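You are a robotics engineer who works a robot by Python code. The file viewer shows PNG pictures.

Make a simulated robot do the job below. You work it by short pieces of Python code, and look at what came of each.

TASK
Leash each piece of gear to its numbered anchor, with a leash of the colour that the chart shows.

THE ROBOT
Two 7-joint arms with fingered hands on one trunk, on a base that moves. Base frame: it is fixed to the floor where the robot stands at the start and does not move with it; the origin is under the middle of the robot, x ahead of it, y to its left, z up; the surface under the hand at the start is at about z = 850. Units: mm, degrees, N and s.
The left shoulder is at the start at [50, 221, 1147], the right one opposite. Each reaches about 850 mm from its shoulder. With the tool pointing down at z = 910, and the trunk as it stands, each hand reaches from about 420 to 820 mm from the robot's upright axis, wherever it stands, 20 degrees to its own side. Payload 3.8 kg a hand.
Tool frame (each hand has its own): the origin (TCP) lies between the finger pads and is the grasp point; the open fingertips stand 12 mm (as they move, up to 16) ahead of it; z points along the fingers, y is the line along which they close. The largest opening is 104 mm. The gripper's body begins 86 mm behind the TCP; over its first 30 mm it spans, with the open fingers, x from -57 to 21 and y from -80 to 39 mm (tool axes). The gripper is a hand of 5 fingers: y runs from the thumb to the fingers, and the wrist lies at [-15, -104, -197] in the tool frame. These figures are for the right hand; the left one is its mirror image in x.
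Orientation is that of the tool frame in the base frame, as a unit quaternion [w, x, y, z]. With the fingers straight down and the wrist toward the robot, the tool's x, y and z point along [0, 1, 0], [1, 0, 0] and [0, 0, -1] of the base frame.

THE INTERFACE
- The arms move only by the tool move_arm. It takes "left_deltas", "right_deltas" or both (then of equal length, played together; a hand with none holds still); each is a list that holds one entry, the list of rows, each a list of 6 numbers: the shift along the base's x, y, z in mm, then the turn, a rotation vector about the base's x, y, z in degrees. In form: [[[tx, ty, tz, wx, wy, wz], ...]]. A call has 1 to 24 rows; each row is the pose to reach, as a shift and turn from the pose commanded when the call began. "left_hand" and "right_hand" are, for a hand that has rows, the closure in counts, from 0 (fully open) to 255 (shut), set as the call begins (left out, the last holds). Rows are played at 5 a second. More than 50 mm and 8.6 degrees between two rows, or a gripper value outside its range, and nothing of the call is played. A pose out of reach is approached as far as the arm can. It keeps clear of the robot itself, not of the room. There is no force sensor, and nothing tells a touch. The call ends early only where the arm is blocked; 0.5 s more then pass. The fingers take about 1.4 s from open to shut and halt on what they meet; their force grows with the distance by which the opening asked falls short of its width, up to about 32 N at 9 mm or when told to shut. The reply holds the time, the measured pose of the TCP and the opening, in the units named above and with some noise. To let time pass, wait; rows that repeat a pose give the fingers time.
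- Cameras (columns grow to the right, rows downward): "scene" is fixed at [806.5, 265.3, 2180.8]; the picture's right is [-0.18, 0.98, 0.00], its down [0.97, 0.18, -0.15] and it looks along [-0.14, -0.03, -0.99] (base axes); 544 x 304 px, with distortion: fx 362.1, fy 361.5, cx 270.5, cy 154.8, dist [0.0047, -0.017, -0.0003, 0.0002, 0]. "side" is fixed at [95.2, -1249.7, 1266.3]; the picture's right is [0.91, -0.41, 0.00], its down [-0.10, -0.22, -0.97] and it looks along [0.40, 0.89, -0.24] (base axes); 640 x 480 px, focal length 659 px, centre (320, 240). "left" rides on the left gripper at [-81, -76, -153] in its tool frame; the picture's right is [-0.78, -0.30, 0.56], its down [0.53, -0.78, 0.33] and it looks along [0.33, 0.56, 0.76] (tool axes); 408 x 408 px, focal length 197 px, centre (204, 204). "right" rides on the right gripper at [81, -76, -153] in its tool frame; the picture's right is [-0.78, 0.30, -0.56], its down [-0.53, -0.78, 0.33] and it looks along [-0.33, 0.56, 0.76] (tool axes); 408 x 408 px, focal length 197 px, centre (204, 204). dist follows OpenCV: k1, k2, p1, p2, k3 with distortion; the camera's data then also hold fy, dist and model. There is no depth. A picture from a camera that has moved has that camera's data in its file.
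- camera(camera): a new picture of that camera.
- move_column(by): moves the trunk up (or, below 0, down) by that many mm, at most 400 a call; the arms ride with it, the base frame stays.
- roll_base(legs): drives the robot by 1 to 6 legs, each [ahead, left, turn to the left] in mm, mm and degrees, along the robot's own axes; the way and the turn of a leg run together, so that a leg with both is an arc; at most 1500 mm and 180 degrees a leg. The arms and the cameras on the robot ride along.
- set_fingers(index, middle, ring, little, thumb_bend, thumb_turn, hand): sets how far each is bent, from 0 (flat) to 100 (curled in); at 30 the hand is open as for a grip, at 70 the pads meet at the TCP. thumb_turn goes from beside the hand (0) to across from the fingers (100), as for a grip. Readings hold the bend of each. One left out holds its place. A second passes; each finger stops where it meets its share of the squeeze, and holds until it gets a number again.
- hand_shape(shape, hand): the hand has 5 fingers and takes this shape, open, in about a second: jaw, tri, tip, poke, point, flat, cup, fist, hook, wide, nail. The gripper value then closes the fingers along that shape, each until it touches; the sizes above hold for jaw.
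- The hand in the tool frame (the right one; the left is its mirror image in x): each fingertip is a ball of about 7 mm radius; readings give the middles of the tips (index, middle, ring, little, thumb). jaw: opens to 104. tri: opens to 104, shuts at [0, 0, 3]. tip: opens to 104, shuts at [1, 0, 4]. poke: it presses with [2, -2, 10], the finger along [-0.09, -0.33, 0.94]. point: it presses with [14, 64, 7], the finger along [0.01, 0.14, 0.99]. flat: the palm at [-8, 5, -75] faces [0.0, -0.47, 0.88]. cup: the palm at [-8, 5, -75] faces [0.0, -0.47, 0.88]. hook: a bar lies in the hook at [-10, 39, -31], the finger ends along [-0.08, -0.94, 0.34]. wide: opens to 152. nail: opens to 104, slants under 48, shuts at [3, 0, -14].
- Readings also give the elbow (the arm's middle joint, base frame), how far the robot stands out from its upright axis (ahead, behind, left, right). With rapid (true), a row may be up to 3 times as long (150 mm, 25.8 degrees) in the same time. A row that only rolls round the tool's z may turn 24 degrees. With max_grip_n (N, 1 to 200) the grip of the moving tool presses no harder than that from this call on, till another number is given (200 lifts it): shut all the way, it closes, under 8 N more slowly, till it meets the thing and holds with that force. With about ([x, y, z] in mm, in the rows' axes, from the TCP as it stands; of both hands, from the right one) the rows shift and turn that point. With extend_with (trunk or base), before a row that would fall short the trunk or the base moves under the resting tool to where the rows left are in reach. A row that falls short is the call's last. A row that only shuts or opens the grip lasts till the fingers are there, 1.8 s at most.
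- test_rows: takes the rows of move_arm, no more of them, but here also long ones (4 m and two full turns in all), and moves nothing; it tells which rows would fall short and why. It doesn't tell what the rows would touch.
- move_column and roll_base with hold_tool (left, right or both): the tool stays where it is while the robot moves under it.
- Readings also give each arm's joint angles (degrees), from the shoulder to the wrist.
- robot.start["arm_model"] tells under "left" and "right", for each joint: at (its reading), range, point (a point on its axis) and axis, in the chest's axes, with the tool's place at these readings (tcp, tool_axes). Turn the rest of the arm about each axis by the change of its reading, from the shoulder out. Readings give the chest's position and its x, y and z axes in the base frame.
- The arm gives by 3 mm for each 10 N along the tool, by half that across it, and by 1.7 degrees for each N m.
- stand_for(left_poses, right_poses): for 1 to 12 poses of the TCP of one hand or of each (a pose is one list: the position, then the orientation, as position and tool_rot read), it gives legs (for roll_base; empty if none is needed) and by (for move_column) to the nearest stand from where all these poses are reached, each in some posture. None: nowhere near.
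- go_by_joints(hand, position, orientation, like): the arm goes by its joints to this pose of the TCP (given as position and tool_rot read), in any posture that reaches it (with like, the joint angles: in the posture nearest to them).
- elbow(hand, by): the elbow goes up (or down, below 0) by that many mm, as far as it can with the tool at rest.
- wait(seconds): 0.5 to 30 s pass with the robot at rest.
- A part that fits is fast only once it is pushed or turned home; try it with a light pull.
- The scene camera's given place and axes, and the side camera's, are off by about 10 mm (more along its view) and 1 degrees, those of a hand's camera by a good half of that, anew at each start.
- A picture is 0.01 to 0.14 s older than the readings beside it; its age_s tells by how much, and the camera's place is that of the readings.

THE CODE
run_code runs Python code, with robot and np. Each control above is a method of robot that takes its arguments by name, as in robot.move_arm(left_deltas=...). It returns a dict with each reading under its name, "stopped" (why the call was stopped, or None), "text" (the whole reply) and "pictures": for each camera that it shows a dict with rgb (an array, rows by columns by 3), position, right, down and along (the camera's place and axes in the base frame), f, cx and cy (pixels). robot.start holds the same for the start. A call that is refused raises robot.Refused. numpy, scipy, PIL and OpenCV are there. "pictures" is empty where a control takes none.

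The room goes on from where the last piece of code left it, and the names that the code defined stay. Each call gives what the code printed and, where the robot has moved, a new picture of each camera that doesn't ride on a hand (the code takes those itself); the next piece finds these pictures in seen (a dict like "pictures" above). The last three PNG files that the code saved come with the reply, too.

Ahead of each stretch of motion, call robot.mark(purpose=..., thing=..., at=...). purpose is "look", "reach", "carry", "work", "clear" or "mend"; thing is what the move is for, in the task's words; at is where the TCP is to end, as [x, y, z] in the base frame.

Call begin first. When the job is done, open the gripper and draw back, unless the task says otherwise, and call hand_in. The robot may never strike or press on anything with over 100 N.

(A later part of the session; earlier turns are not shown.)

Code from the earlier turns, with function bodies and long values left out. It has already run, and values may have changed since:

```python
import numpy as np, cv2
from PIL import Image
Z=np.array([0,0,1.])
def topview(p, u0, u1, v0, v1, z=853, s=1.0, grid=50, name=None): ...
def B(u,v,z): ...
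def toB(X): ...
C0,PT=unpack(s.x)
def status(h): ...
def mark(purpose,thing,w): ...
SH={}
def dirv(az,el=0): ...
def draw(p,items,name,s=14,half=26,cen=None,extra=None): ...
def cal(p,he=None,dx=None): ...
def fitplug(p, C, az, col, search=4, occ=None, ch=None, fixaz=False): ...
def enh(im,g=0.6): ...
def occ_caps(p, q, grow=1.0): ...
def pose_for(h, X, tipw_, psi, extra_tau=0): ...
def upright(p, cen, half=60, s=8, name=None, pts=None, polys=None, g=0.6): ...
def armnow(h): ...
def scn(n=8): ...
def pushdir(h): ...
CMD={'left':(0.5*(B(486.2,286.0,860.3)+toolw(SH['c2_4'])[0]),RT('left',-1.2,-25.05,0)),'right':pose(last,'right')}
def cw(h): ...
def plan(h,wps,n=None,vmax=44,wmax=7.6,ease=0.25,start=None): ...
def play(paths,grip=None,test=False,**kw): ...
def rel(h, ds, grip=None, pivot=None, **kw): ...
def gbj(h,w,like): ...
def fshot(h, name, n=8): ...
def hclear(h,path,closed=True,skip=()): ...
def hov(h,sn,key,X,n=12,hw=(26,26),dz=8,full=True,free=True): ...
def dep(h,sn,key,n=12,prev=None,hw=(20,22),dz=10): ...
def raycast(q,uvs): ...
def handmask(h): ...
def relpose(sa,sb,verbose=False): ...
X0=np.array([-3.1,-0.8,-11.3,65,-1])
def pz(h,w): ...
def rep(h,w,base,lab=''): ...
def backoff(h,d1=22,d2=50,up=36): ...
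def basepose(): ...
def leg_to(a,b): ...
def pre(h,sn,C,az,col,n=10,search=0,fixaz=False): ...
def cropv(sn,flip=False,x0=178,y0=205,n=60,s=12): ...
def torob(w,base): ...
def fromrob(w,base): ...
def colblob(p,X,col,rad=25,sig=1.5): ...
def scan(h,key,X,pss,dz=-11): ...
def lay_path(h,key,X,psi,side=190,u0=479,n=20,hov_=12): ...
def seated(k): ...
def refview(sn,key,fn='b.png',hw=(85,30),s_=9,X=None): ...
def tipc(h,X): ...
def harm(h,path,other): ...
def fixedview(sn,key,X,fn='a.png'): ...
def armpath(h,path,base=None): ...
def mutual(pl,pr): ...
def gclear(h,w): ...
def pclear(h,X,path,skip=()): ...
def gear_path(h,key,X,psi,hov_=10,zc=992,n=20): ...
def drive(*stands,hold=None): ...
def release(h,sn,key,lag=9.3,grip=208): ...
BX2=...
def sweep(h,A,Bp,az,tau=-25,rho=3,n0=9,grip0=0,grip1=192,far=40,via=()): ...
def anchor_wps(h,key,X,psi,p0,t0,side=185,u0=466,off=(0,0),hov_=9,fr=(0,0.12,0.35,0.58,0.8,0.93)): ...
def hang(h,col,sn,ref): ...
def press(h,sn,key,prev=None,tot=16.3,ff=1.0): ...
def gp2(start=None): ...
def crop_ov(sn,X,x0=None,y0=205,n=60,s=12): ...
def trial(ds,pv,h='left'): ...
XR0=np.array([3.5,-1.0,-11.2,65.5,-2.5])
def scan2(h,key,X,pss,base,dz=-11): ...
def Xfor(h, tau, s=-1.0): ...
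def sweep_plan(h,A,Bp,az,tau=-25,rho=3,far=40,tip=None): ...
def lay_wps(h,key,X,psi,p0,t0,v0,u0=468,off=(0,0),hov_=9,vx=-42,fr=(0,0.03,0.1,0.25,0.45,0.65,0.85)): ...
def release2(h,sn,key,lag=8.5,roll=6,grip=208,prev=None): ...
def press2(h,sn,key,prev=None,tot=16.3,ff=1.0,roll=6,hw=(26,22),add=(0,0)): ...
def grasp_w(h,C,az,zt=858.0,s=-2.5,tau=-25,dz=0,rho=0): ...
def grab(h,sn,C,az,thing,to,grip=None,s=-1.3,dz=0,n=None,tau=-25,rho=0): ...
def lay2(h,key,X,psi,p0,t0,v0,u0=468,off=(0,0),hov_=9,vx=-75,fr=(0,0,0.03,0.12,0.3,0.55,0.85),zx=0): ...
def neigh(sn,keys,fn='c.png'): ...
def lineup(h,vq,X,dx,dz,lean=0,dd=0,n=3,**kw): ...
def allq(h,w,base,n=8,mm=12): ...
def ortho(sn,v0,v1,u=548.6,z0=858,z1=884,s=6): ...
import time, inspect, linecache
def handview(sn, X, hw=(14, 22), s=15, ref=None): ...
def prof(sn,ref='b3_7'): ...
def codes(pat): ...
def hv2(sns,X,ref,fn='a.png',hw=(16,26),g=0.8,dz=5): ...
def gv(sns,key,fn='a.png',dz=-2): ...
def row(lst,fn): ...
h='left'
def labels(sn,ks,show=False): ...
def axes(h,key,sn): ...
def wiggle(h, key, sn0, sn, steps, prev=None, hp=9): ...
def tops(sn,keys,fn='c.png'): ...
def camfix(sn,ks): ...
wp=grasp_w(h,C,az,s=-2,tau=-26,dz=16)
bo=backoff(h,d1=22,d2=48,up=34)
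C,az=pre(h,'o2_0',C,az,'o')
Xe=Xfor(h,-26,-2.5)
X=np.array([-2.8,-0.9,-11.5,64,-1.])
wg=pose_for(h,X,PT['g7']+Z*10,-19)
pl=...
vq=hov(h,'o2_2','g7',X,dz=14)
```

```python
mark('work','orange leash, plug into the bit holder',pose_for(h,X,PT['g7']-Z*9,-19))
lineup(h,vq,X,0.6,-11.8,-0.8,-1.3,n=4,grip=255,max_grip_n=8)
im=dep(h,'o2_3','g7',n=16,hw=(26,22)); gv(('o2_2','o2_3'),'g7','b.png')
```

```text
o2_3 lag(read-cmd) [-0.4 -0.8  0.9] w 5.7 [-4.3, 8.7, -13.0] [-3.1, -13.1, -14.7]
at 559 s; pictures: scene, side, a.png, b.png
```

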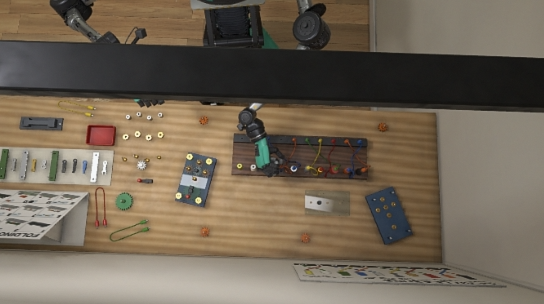

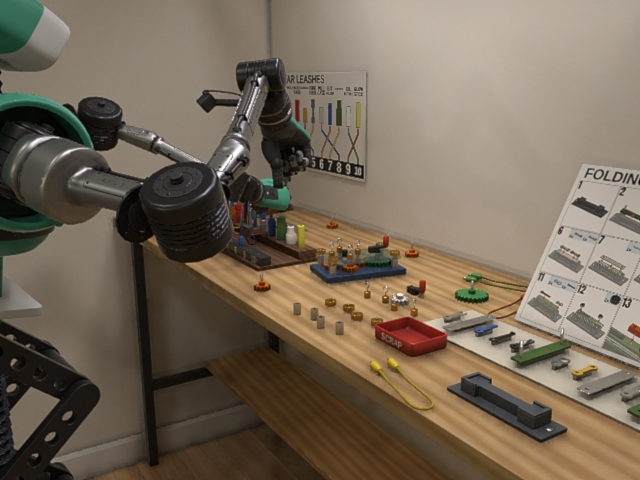

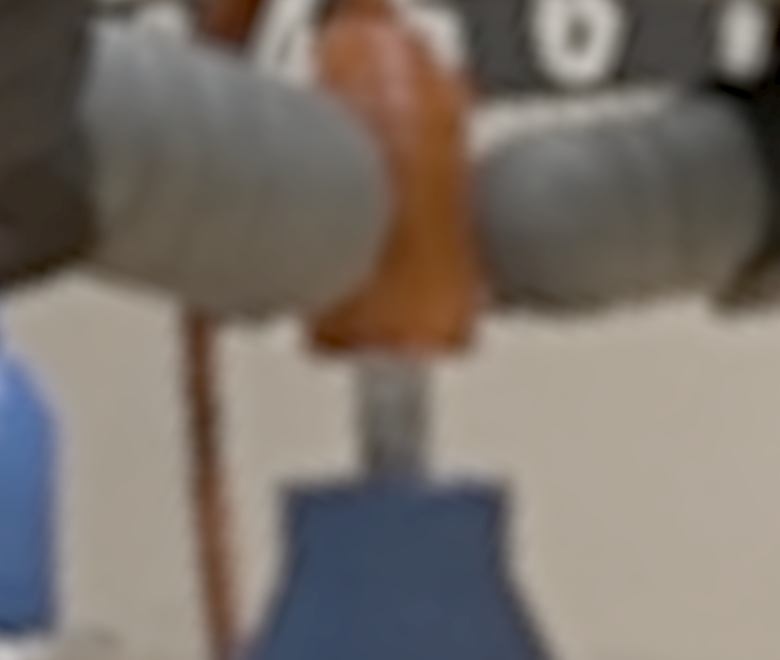

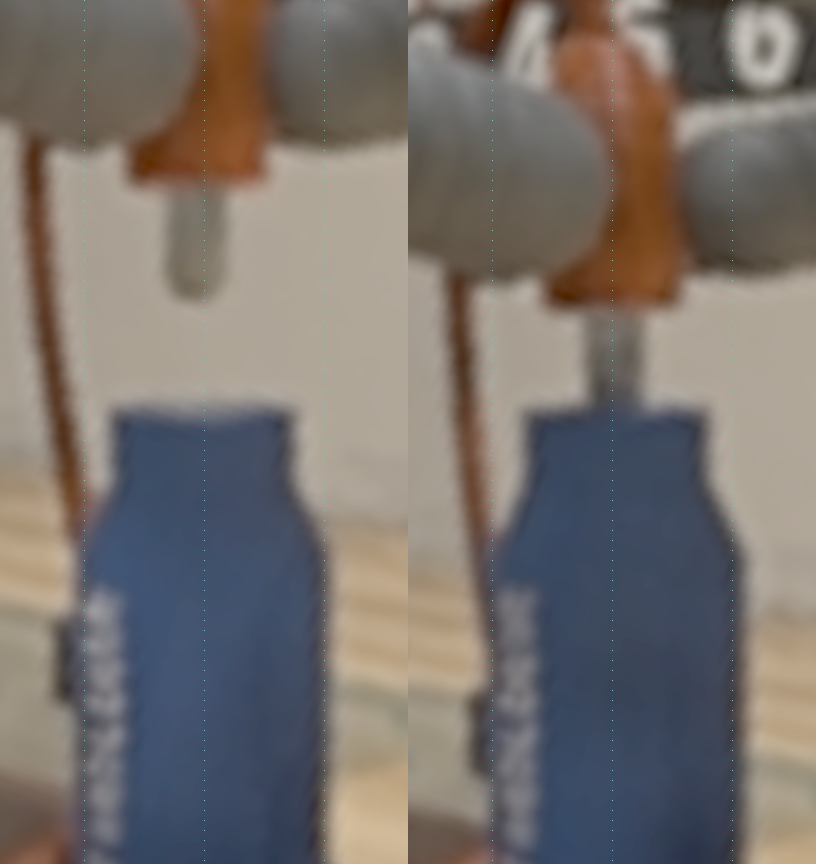

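```python
def press3(h,sn,key,sn0,prev=None,tot=16.5,ff=0.5,roll=1.5,amp=1.7,add=(0,0)):
    d=pushdir(h)*[1,1,0]; P,R=CMD[h]; zh=toB(R[:,2])*[1,1,0]; zh/=np.linalg.norm(zh); sg=1 if h=='right' else -1
    a_,r_=axes(h,key,sn0); pv=P+R@X[:3]-Z*12; path=[]
    tab=[(0.5,0.5,0,0,0),(2,2,0.1,0,0),(4.5,3.5,0.3,0,0),(7.5,5,0.5,0.6,0.3),(10.5,6,0.7,0,1),(13,6.5,0.85,-1,0),(15,7,1,0,-1),(16,7,1,1,0),(16.5,7,1,0,0)]
    rel(h,[tuple(d*f*ff-Z*z*tot/16.5+(r_*add[0]+a_*add[1])*min(1,z/2))+tuple(zh*sg*roll*k_+(a_*l_+r_*m_)*amp) for z,f,k_,l_,m_ in tab],pivot=pv,grip=255,max_grip_n=200)
    im=dep(h,sn,key,n=16,prev=prev,hw=(26,22)); print('camera below top %.1f'%(PT[key][2]-cal(SH[sn])['position'][2]),'roll',round(cw(h)[5],1)); return im
im=press3(h,'o2_4','g7','o2_3',prev=im,tot=16.3,ff=0.5,roll=1.5); gv(('o2_2','o2_3','o2_4'),'g7','b.png')
```

```text
o2_4 lag(read-cmd) [-0.9 -0.4  6. ] w 3.5 [-4.3, 8.7, -13.0] [-1.0, -11.0, -16.3]
camera below top 6.2 roll -3.2
at 561 s; pictures: scene, side, a.png, b.png
```

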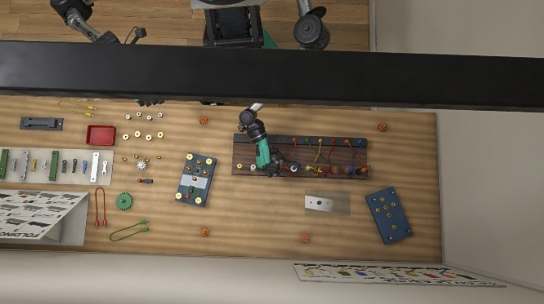

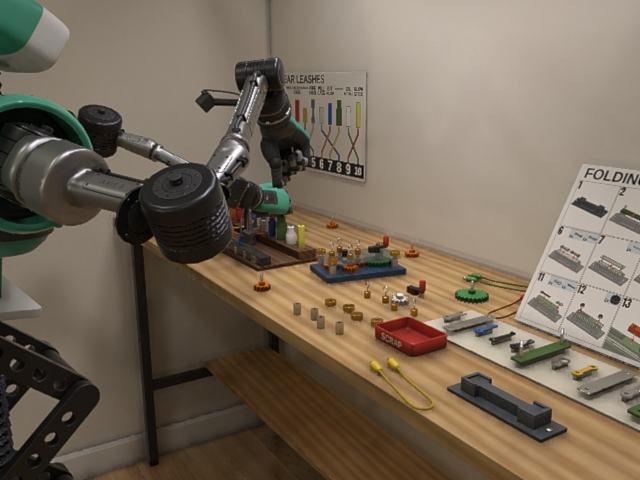

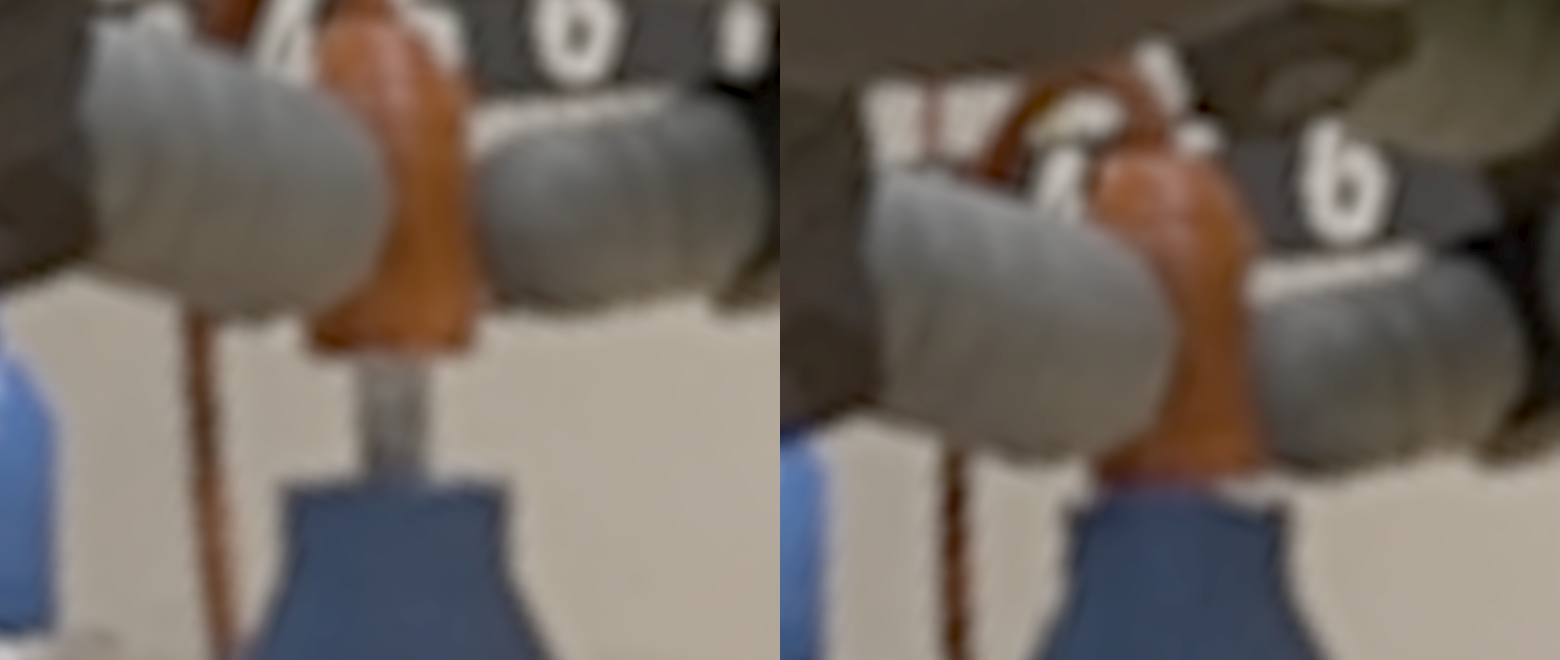

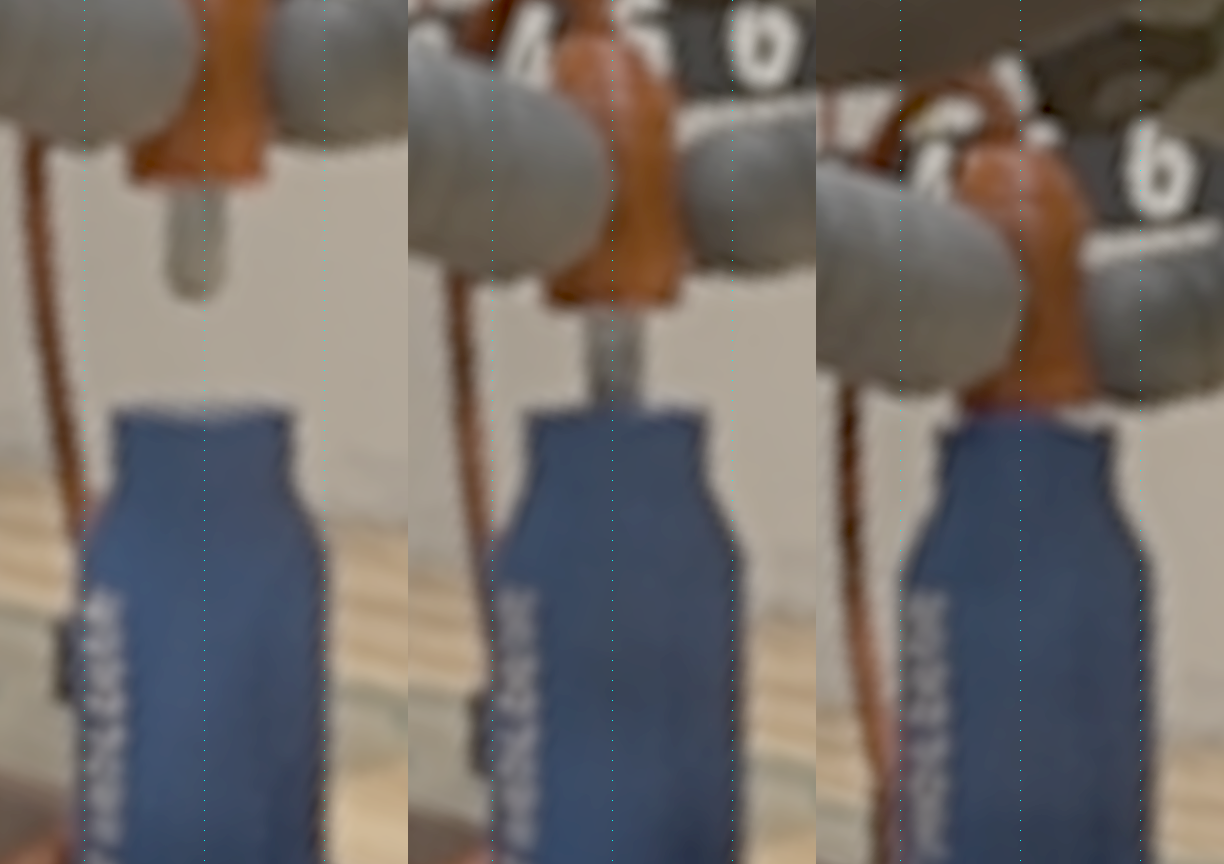

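```python
im=wiggle(h,'g7','o2_4','o2_5',[(0.2,0,0.7,2,0),(0.3,0,1.5,4,1.5),(0.3,0,2.2,5,-1.5),(0.3,0,2.6,3.5,-1),(0.2,0,2.8,3.5,0)],prev=im,hp=6); gv(('o2_2','o2_4','o2_5'),'g7','b.png')
```

```text
o2_5 lag(read-cmd) [-0.6 -0.3  8.2] w 3.6 [-3.3, 9.0, -12.9] [-1.0, -11.0, -16.3]
at 563 s; pictures: scene, side, a.png, b.png
```

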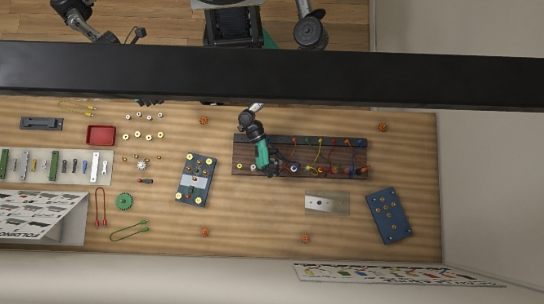

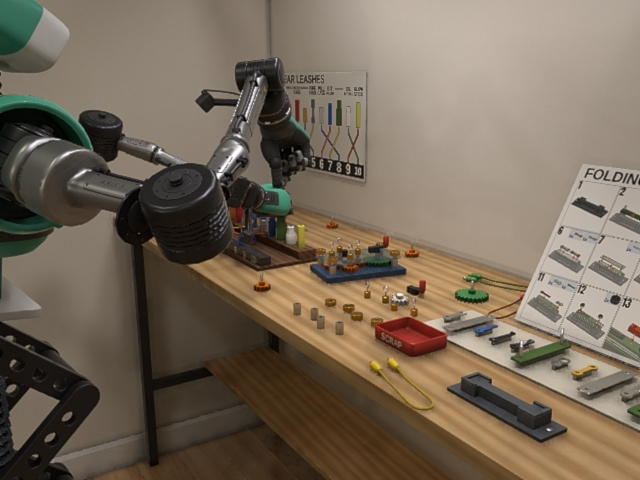

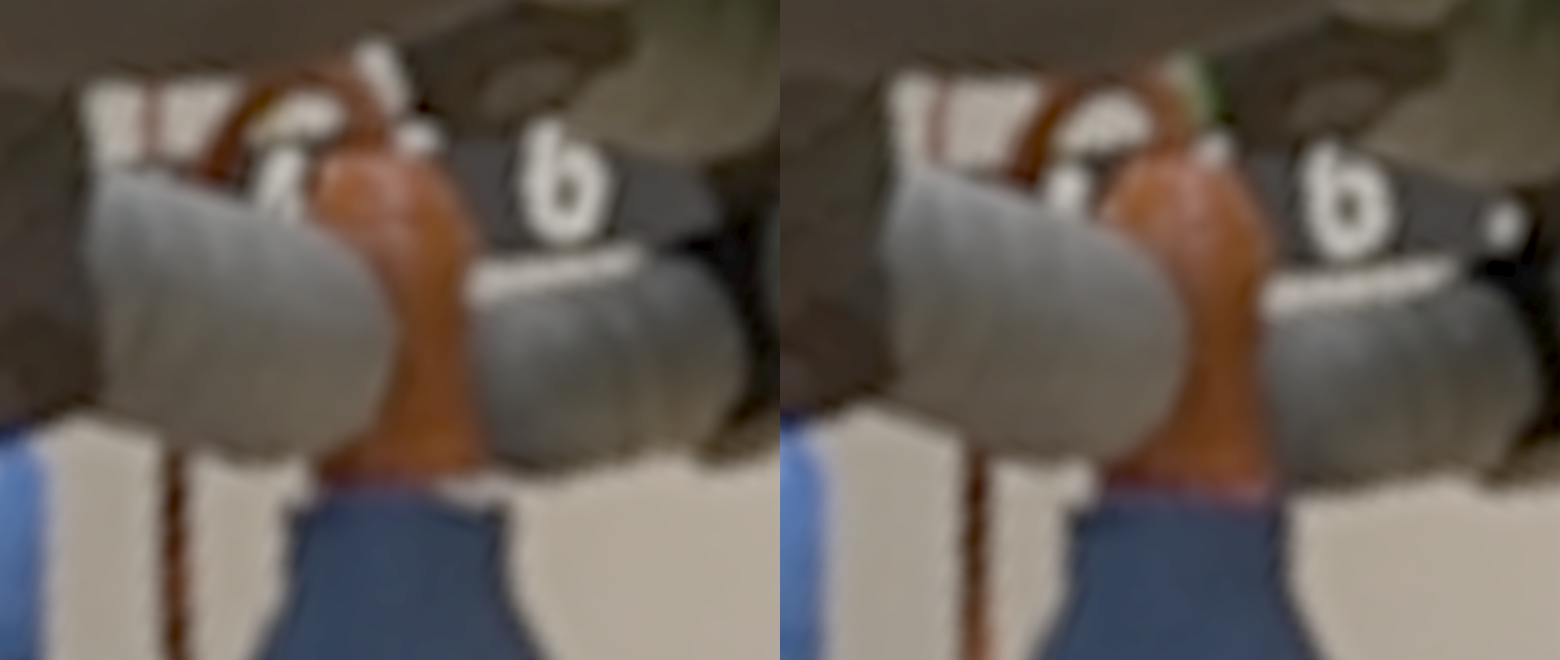

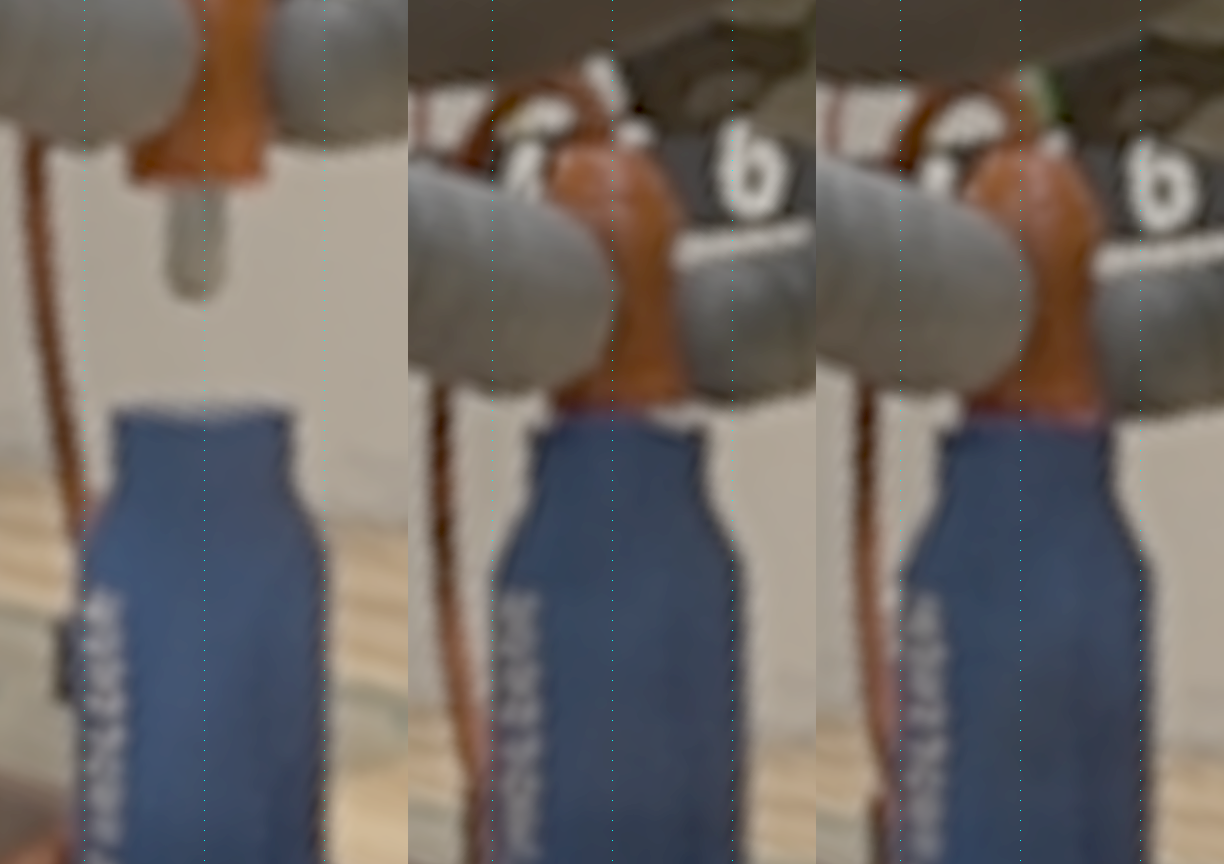

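```python
mark('clear','orange leash plug in the bit holder',np.array(cw(h)[:3])+[0,0,9])
im=release2(h,'o2_6','g7',lag=9.3,roll=0,grip=208,prev=im)
Image.fromarray(row([('c2_16','g1'),('r2_2','g2'),('o2_2','g3'),('r2_7','g4'),('y2_5','g5'),('o2_6','g7')],None)).save('b.png')
S=scn(32); Image.fromarray(enh(topview(S,400,640,-760,-380,857,3,50),0.8)).save('c.png')
yA,azA,e1=fitplug(S,B(487,-542,857),78,'y',2); yB,azB,e2=fitplug(S,B(460,-537,857),78,'y',2); print(toB(yA).round(1),round(azA,1),toB(yB).round(1),round(azB,1))
```

```text
o2_6 lag(read-cmd) [0.1 1.5 1.2] w 18.3 [-2.2, 16.8, -12.6] [-2.2, -16.9, -15.1]
[ 487.3 -545.8  857. ] 75.3 [ 460.4 -540.4  857. ] 76.6
at 565 s; pictures: scene, side, a.png, b.png, c.png
```

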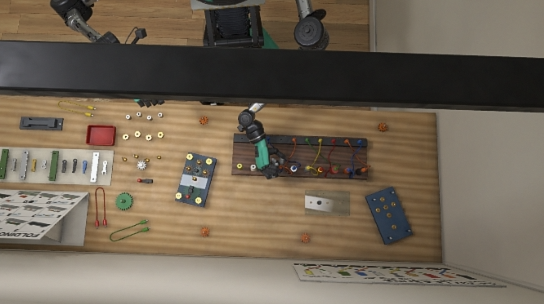

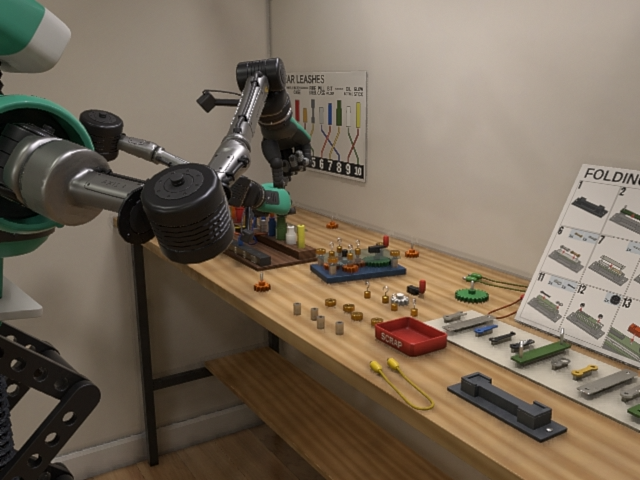

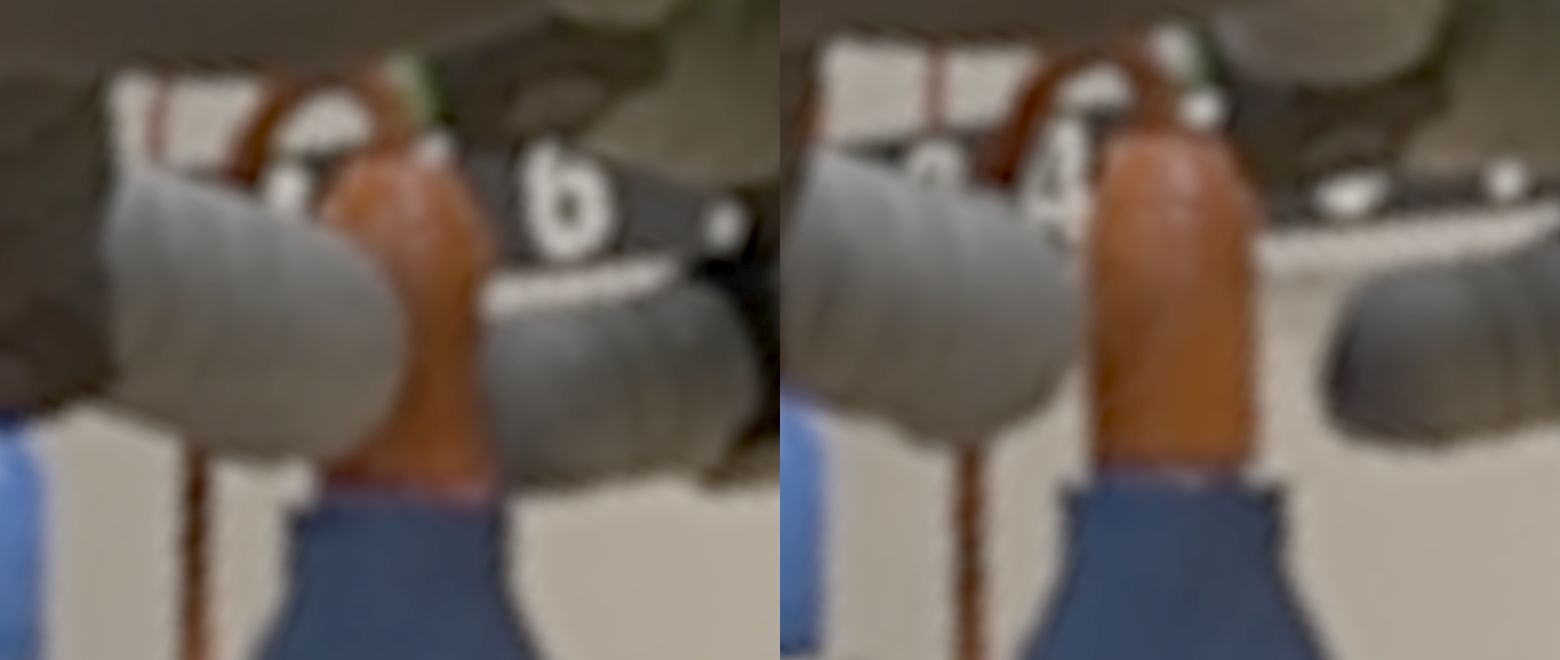

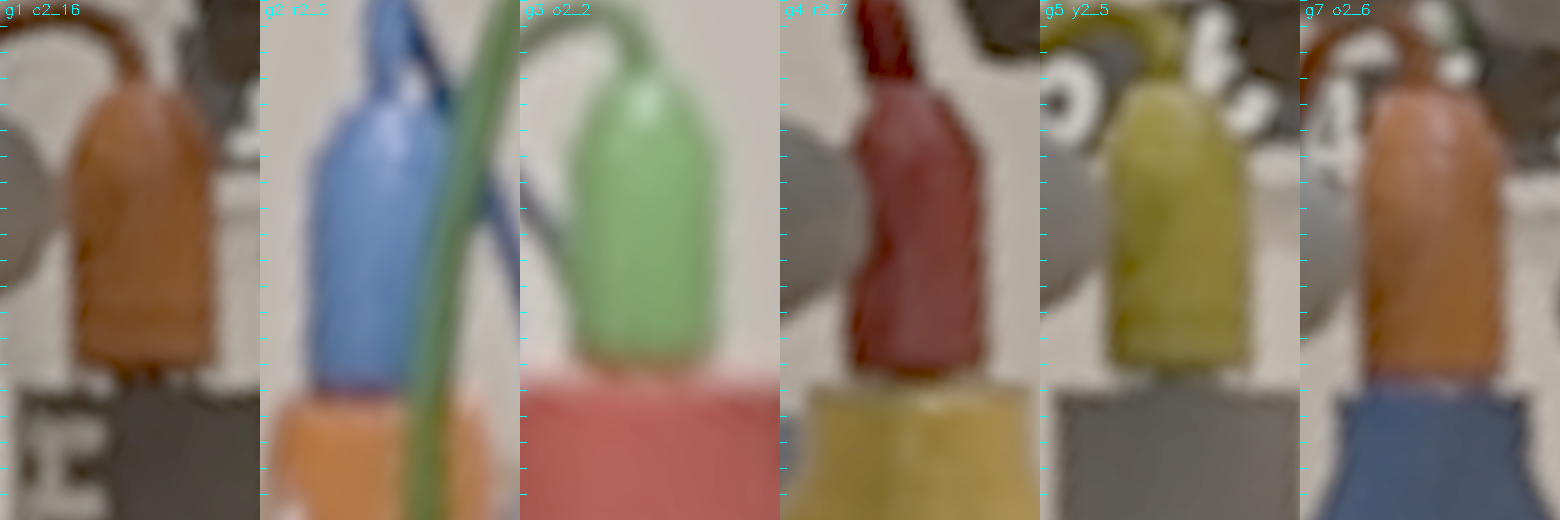

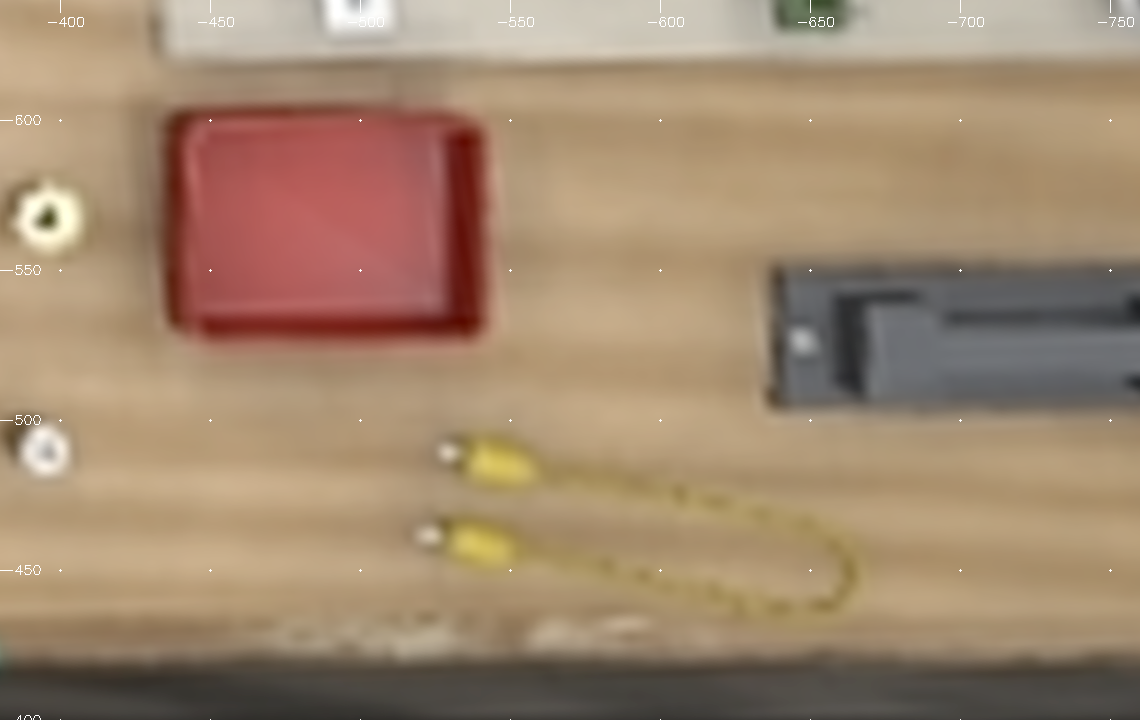

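```python
i0=upright(cal(SH['y1_5']),PT['a4'],(130,50),5,None,None,None,g=0.6)[0]; i1=upright(cal(SH['r1_7']),PT['a3'],(130,50),5,None,None,None,g=0.6)[0]
Image.fromarray(np.vstack([i0,i1])).save('a.png')
i0=upright(cal(SH['b3_4']),PT['a8'],(130,50),5,None,None,None,g=0.6)[0]; i1=upright(cal(SH['b3_7']),PT['a8'],(130,50),5,None,None,None,g=0.6)[0]
Image.fromarray(np.vstack([i0,i1])).save('b.png')
b0=basepose(); wA=grasp_w('right',yB,76)
for base in[tuple(b0.round()),(0,-120,5),(0,-200,0),(-20,-100,-5)]: rep('right',wA,base,'pick')
scan2('right','a7',XR0,(70,75,80,84,88,92),tuple(b0),dz=-9)
scan2('left','g8',X0,(-10,-20,-30,-40),tuple(b0),dz=-9)
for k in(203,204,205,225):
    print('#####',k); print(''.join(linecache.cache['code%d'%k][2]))
status('right')
```

```text
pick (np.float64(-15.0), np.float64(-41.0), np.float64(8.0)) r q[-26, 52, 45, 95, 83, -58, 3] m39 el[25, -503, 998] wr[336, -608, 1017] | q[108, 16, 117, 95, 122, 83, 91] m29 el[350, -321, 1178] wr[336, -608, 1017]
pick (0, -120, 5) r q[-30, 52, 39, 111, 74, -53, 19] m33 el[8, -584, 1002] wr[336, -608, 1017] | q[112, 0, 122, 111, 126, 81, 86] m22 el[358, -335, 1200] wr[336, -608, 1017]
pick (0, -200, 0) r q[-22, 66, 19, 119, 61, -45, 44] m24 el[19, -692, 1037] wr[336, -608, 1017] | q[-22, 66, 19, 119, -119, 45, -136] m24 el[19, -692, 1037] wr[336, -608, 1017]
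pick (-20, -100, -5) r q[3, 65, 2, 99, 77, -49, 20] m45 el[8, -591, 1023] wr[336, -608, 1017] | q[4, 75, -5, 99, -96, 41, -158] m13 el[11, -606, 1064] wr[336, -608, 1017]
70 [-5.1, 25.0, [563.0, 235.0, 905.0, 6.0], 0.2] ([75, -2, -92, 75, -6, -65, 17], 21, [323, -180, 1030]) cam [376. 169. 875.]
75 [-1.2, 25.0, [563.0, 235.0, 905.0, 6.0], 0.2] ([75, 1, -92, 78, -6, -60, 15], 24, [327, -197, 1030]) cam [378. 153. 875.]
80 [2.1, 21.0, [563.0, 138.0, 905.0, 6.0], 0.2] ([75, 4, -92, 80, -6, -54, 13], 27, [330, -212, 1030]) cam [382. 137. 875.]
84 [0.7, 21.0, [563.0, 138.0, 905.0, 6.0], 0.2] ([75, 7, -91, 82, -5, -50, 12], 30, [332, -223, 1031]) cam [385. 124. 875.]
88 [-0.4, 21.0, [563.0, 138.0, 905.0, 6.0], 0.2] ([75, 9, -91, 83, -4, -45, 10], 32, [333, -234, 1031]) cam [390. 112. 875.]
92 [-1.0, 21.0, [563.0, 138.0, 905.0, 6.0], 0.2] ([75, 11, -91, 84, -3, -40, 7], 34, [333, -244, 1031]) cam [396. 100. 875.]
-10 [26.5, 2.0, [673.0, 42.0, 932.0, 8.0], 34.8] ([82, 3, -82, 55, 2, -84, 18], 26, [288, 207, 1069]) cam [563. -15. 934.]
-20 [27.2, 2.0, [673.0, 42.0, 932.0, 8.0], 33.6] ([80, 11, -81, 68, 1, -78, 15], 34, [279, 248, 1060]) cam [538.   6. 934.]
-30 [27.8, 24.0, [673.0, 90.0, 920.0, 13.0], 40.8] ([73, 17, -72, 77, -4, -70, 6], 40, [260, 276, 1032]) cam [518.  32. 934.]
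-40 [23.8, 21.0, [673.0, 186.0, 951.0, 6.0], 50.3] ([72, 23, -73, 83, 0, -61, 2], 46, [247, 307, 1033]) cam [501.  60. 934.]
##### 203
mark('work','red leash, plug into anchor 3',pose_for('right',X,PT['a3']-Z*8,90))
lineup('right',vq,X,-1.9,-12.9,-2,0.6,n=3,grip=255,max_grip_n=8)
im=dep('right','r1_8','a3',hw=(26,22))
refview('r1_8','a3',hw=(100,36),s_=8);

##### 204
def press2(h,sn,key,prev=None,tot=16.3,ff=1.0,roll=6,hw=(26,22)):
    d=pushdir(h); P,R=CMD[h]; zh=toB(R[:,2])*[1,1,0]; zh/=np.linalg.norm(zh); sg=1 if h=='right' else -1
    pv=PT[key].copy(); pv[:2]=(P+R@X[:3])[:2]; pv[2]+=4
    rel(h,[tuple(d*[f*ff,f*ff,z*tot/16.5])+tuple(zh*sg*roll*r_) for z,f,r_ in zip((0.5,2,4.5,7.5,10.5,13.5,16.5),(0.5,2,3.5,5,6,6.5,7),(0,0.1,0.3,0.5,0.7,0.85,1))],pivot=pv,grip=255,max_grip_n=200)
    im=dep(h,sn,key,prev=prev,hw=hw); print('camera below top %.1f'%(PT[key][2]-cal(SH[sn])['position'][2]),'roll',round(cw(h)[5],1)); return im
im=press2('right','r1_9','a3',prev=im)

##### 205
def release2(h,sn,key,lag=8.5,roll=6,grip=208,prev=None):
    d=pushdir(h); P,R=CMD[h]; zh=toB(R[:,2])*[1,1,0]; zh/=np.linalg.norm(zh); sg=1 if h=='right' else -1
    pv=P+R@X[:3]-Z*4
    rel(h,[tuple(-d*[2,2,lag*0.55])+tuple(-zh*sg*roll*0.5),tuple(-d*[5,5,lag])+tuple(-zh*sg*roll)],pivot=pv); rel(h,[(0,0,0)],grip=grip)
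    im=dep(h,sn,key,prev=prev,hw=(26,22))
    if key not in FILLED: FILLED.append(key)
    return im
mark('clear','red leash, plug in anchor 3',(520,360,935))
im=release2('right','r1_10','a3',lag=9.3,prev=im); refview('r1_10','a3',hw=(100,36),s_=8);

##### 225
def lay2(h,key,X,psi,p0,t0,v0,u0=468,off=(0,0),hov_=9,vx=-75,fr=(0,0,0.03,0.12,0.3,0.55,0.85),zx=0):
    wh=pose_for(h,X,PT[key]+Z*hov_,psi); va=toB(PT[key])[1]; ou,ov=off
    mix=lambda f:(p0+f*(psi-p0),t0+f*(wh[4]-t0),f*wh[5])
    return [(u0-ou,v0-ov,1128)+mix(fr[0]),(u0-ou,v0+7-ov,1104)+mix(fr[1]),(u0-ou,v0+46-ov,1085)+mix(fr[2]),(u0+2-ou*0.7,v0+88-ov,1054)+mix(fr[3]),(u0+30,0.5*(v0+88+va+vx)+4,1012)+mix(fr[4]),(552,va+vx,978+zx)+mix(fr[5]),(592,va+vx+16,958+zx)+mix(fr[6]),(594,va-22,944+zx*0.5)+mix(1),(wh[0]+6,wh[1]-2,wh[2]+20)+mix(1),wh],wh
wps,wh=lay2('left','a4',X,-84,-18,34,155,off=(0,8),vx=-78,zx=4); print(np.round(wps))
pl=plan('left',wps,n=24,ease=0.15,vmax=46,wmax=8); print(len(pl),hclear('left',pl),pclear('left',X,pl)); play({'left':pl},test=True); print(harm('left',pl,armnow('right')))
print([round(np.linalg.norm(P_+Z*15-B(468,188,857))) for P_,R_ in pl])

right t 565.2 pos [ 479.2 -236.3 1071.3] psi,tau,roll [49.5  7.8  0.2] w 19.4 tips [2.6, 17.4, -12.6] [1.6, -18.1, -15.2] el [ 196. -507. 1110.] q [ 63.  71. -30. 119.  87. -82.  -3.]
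at 565 s; pictures: a.png, b.png
```

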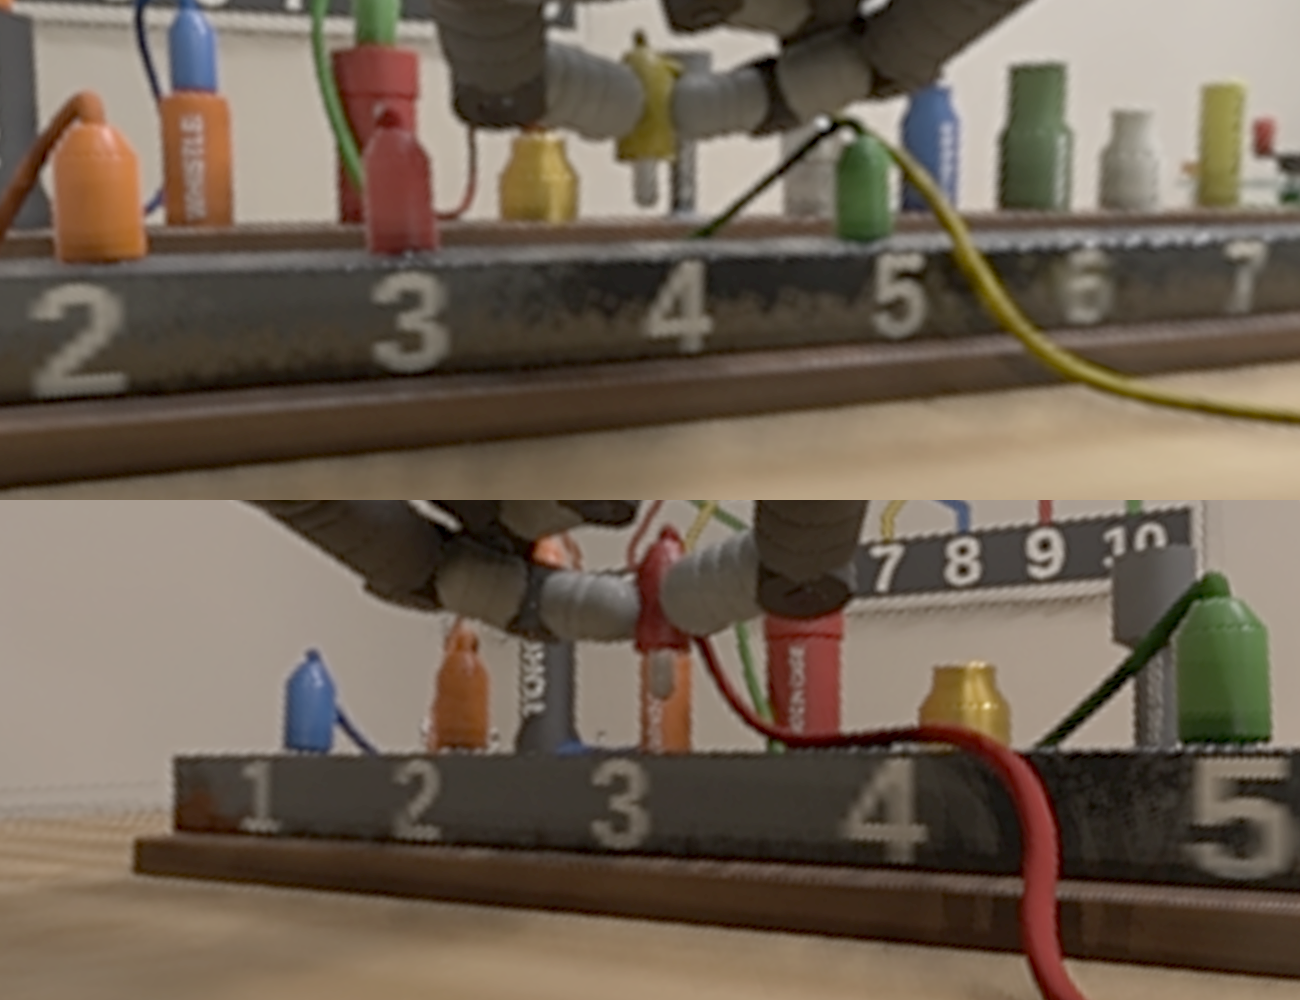

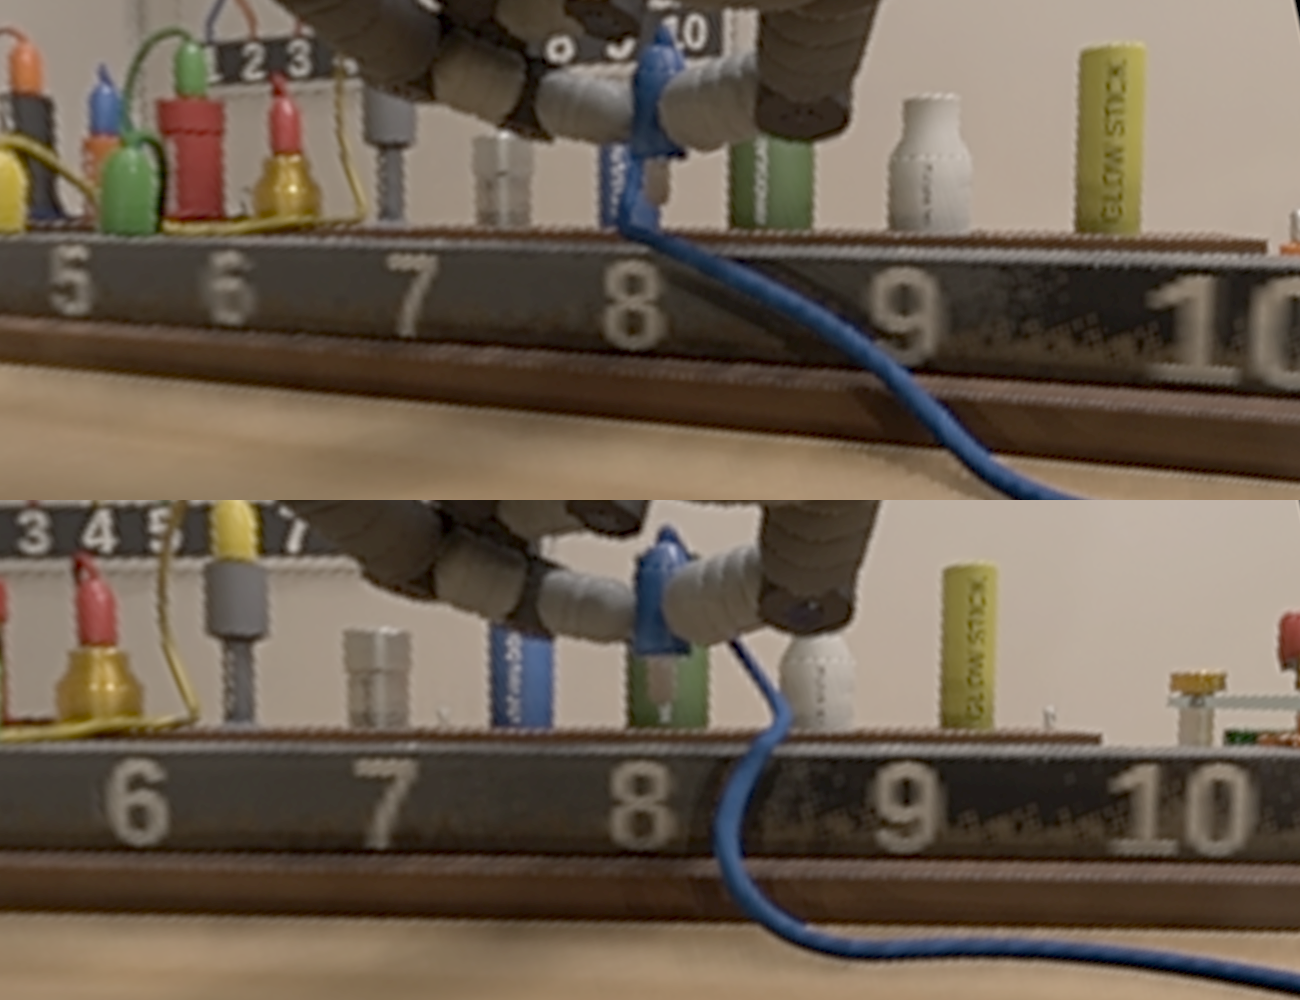

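```python
for _ in range(2): fshot('left','tmp',2); fshot('right','tmp',2)
wl=fromrob((480,350,1060,-15,0,0),b0); wt=(425,-548,1015,-14,-18,4)
c0=cw('left'); p0=np.array(c0[:3]); P,R=CMD['left']; zh=toB(R[:,2])*[1,1,0]; zh/=np.linalg.norm(zh)
plL=plan('left',[tuple(p0-zh*7+[0,0,19])+c0[3:],tuple(p0-zh*30+[0,0,62])+(c0[3],c0[4]-6,0),(570,240,1045,-12,30,0),wl],n=18,ease=0.2)
pr=plan('right',[wt],n=18,ease=0.22)
print(hclear('left',plL),hclear('right',pr,closed=False)); print(mutual(plL,pr)); play({'left':plL,'right':pr},test=True)
dn,sw=sweep_plan('right',yB,yA,76,rho=5); p1=plan('right',dn,n=9,start=pr[-1]); p2=plan('right',sw,n=4,start=p1[-1]); print(hclear('right',p1+p2,closed=False)); print(np.round(BX2))
```

```text
tmp read-cmd [0.1 1.5 1.2]
tmp read-cmd [ 2.  -0.6 -0.9]
tmp read-cmd [0.1 1.1 0.8]
tmp read-cmd [ 1.4 -0.4 -0.7]
[ -2.  -0.  12.  38.  51.  63.  75.  90. 108. 128. 140. 147. 157. 167. 178. 190. 194. 195.] [169. 168. 164. 157. 153. 148. 144. 140. 135. 131. 127. 125. 128. 134. 130. 128. 128. 128.]
[217, 217, 220, 236, 276, 307, 347, 393, 423, 429, 434, 438, 441, 443, 445, 446, 446, 446]
18 rows: every row is in reach
gap 27.4
[125. 110.  90.  71.  53.  39.  20.   4.   1.   1.   1.   1.   1.]
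[[  428.   990. -1150.   770.   780.   851.]
 [  615.   830.  -200.   -50.   850.   922.]
 [  470.   515.  -130.   -85.   850.   884.]
 [  470.   850.  -430.  -250.   850.   895.]
 [  515.   605.  -545.  -430.   850.   878.]
 [  770.   990.  -900.  -505.   850.  1110.]
 [  985.  1100. -1500.   800.     0.  2500.]
 [ -500.  1100.   768.   900.     0.  2500.]
 [  725.   935.   495.   675.   850.   895.]
 [  540.   700.     0.   512.   850.   860.]
 [  548.   577.     0.   512.   850.   881.]
 [  655.   695.     0.   512.   850.   880.]
 [  474.   514.   549.   589.   850.   866.]
 [  489.   499.   564.   574.   850.   886.]]
at 565 s; pictures: scene, side
```

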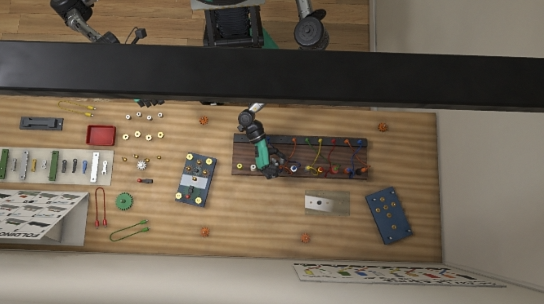

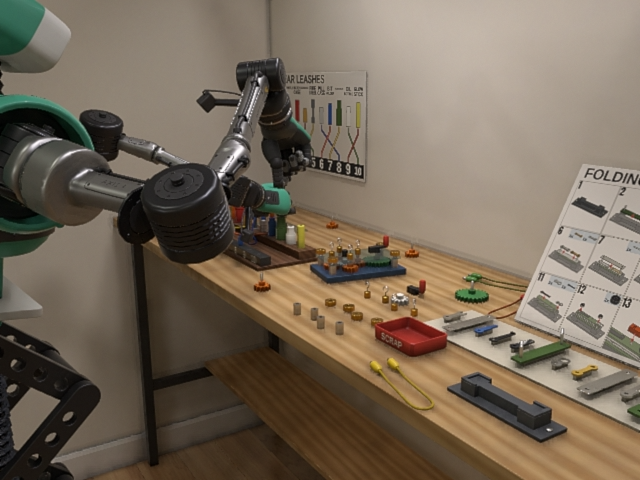

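```python
h='right'; mark('reach','yellow leash',(460,-540,875))
play({'left':plL,'right':pr},grip={'right':0}); status('left'); status(h)
p=fshot(h,'y3_0',10); q=cal(p); oc=occ_caps(p,q,1.0)
A,azA,e1=fitplug(q,yB,76,'y',3,occ=oc); Bp,azB,e2=fitplug(q,yA,76,'y',3,occ=oc); print(toB(A).round(1),azA,e1,toB(Bp).round(1),azB,e2)
Image.fromarray(np.hstack([cv2.resize(p['rgb'],(792,792),interpolation=cv2.INTER_CUBIC),draw(q,[(A+9*dirv(azA),dirv(azA)),(Bp+9*dirv(azB),dirv(azB))],None,12,33)])).save('a.png')
```

```text
left t 569.1 pos [ 413.3  366.8 1060.5] psi,tau,roll [-7.6  0.2  0.1] w 18.3 tips [-2.2, 16.8, -12.6] [-2.2, -16.9, -15.1] el [   6.  476. 1157.] q [108.  87. -82. 114.  90. -70.  13.]
right t 569.1 pos [ 426.  -548.8 1014.2] psi,tau,roll [-14.  -18.    3.8] w 102.0 tips [0.0, 57.5, 3.1] [1.0, -58.6, 2.0] el [  -2. -528. 1241.] q [ 60. 122. -61. 103. 123. -47.   6.]
y3_0 read-cmd [ 0.9 -0.5 -0.8]
[ 457.9 -537.8  857. ] 77.49180092958767 0.056025417822937275 [ 485.5 -543.6  857. ] 77.74542262510514 0.05111068036591668
at 569 s; pictures: scene, side, a.png
```

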